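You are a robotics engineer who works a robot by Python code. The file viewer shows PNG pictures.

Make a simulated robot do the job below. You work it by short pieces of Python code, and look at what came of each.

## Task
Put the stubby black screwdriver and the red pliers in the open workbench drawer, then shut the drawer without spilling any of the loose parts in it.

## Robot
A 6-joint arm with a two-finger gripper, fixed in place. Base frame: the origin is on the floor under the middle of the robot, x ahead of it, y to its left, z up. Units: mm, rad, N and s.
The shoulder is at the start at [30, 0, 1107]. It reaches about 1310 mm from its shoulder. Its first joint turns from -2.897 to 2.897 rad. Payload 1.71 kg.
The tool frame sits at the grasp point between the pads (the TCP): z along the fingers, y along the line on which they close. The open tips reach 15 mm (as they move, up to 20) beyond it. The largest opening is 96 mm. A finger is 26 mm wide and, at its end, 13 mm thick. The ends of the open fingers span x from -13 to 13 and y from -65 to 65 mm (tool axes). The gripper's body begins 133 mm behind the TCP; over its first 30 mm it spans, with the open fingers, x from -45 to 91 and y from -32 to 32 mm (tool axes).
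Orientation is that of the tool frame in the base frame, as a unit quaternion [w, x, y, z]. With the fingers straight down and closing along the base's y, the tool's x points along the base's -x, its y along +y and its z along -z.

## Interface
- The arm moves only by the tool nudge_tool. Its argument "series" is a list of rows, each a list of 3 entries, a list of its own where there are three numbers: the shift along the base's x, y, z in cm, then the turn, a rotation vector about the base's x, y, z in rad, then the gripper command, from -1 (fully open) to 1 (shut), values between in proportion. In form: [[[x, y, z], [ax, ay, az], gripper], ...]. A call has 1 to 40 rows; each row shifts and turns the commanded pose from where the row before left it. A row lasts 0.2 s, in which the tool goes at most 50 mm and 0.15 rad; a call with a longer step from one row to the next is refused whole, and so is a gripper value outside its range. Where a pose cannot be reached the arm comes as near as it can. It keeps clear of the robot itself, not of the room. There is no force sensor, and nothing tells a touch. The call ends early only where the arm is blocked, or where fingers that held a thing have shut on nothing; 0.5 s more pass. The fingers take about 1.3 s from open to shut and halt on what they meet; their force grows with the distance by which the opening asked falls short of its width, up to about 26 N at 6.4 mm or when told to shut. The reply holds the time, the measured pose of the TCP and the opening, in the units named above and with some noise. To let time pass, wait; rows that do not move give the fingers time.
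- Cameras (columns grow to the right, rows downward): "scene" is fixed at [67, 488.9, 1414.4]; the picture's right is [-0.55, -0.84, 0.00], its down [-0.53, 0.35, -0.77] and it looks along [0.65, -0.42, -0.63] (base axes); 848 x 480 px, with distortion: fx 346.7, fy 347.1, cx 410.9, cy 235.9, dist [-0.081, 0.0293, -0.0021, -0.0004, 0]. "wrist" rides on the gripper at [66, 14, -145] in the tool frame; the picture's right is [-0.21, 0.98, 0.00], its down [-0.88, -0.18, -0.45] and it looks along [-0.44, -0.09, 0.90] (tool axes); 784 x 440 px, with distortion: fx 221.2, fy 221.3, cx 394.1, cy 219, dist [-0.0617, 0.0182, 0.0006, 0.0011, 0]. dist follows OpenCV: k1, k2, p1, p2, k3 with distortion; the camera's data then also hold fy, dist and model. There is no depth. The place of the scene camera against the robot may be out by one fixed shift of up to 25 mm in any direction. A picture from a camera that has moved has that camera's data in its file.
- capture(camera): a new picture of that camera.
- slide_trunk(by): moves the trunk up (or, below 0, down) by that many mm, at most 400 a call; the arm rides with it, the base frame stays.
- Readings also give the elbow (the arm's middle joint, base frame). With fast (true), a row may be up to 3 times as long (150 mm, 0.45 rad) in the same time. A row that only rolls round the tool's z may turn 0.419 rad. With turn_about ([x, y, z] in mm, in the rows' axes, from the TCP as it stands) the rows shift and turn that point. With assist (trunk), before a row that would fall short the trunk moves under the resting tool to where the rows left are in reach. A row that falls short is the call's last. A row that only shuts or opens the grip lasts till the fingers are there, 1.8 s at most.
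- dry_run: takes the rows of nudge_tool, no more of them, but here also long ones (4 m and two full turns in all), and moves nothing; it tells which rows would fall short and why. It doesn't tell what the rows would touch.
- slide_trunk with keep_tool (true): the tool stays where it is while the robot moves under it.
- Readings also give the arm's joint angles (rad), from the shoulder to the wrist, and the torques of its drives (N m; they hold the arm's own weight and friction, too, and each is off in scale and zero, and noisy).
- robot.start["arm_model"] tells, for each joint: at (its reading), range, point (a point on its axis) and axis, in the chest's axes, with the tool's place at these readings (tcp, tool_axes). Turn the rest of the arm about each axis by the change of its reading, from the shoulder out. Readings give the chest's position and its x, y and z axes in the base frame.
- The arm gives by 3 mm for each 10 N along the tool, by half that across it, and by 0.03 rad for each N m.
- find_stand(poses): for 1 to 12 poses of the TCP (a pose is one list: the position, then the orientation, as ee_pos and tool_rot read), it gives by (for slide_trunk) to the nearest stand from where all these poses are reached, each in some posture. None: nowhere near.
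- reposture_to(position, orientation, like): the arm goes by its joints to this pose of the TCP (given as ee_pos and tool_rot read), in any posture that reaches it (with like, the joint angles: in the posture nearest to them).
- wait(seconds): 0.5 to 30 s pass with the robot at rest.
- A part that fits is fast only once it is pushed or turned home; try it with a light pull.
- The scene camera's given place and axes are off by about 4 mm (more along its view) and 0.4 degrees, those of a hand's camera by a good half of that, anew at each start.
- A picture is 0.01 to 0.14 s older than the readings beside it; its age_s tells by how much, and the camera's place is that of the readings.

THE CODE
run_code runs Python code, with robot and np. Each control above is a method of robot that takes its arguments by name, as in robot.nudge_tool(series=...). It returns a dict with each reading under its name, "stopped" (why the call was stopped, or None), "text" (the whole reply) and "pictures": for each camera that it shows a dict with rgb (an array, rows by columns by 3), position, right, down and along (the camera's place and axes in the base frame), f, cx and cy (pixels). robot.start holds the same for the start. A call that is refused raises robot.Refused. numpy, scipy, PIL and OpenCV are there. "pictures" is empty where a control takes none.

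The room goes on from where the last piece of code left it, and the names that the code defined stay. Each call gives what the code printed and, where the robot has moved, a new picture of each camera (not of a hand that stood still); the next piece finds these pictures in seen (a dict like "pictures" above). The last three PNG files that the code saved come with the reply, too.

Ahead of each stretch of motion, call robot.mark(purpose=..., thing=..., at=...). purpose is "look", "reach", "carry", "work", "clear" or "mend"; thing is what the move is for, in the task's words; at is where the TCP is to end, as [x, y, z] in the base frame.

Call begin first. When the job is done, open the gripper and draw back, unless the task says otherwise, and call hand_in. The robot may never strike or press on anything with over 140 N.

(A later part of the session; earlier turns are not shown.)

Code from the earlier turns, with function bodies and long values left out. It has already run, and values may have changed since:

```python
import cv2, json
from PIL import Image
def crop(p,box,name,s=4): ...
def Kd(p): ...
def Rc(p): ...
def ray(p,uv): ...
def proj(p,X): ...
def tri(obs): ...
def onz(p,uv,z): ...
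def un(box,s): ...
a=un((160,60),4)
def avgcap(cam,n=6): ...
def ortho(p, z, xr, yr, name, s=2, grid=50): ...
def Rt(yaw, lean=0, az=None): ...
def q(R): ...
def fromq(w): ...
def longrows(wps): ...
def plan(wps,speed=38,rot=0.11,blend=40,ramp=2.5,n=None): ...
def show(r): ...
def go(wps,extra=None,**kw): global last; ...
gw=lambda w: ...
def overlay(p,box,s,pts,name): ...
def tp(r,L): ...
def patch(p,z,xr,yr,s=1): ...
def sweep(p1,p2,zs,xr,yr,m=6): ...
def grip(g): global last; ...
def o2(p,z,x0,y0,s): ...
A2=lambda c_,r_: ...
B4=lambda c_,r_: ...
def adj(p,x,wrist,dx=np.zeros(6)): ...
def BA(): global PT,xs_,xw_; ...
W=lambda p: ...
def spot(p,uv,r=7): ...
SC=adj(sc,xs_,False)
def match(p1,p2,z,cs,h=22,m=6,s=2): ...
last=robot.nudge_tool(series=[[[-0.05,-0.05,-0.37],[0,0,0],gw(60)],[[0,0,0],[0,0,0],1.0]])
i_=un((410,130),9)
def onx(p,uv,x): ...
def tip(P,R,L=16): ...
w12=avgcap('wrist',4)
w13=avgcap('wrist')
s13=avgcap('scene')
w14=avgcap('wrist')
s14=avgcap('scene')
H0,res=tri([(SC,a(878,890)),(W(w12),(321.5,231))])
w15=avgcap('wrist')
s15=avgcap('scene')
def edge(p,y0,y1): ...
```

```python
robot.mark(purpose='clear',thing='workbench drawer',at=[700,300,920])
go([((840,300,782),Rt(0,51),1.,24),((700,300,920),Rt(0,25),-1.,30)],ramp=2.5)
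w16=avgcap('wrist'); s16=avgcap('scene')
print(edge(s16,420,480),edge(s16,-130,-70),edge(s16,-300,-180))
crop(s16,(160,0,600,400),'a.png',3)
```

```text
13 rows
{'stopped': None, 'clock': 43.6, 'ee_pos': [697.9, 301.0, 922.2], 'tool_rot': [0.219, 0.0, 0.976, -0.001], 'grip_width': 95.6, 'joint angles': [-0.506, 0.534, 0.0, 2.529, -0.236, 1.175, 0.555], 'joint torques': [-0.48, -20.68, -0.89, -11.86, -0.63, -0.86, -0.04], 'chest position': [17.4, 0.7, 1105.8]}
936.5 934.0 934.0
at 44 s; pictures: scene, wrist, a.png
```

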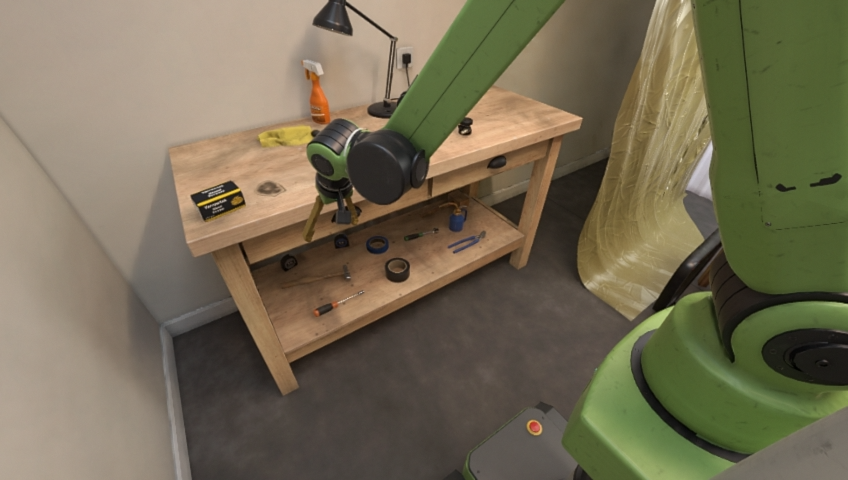

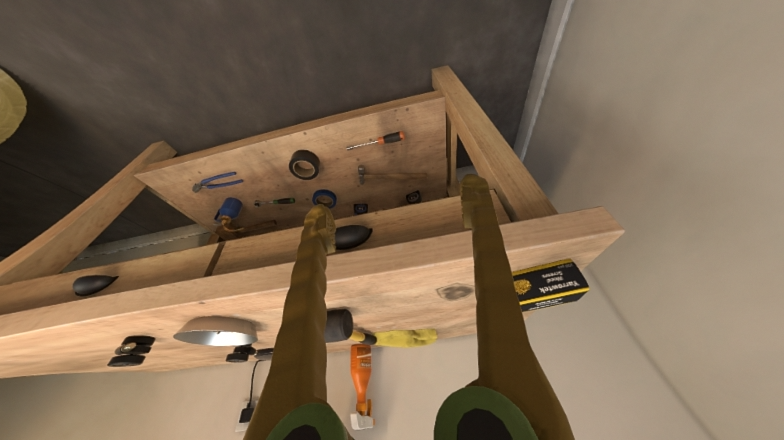

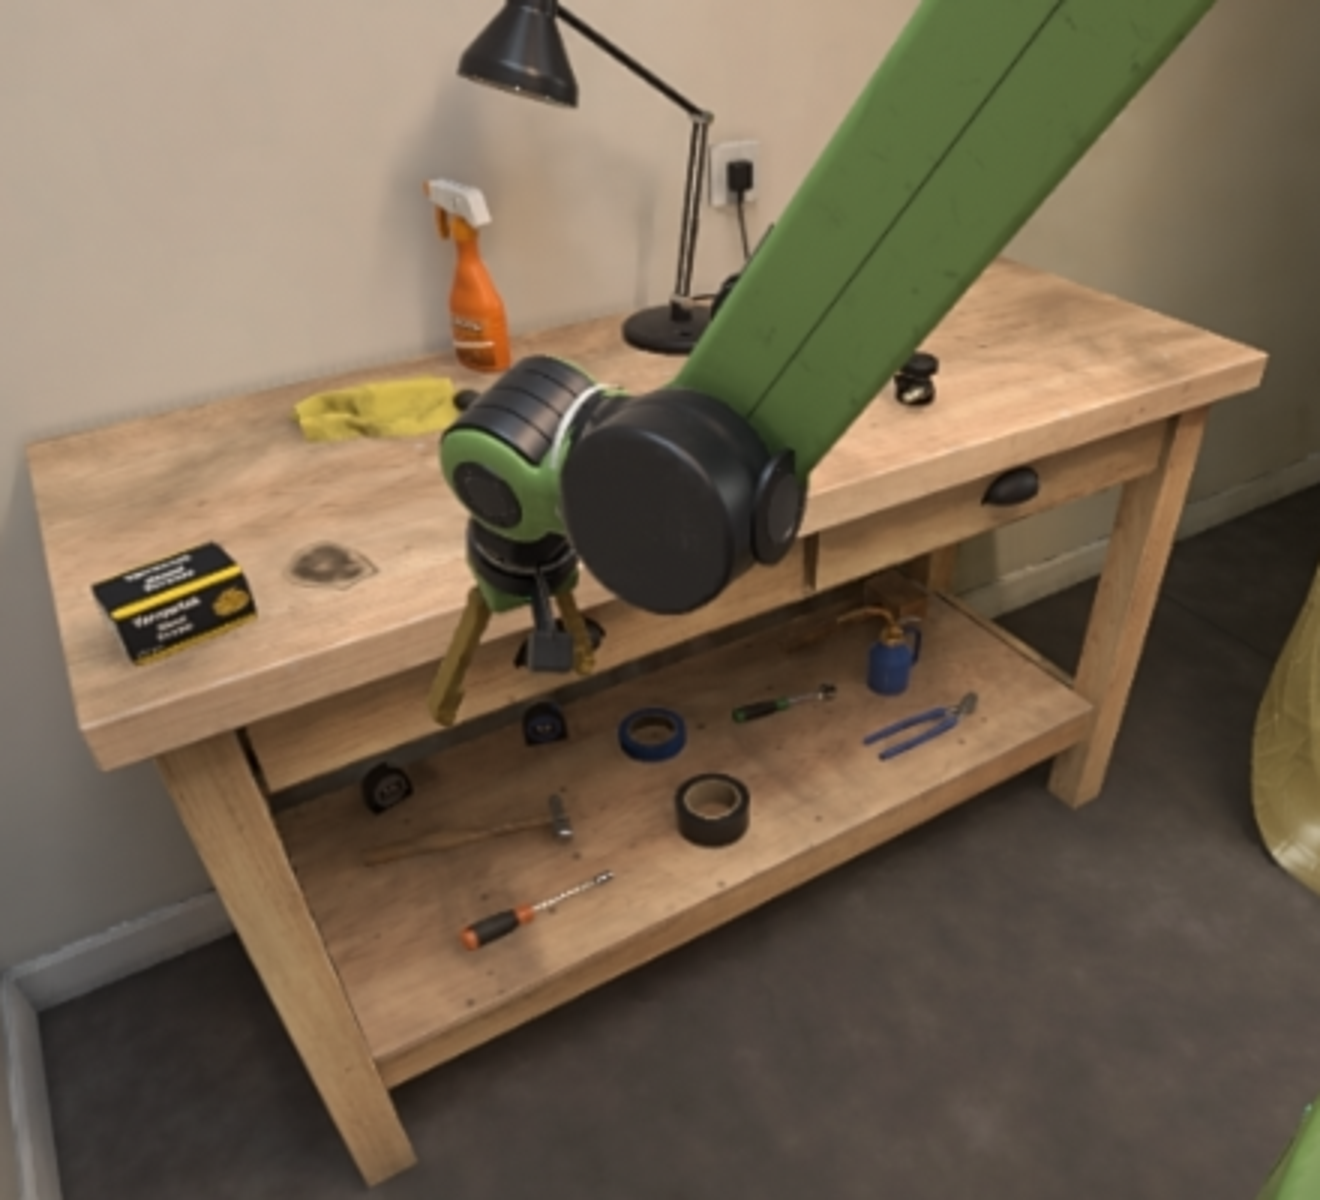

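Request:
hand_in()

```text
Handed in.
```

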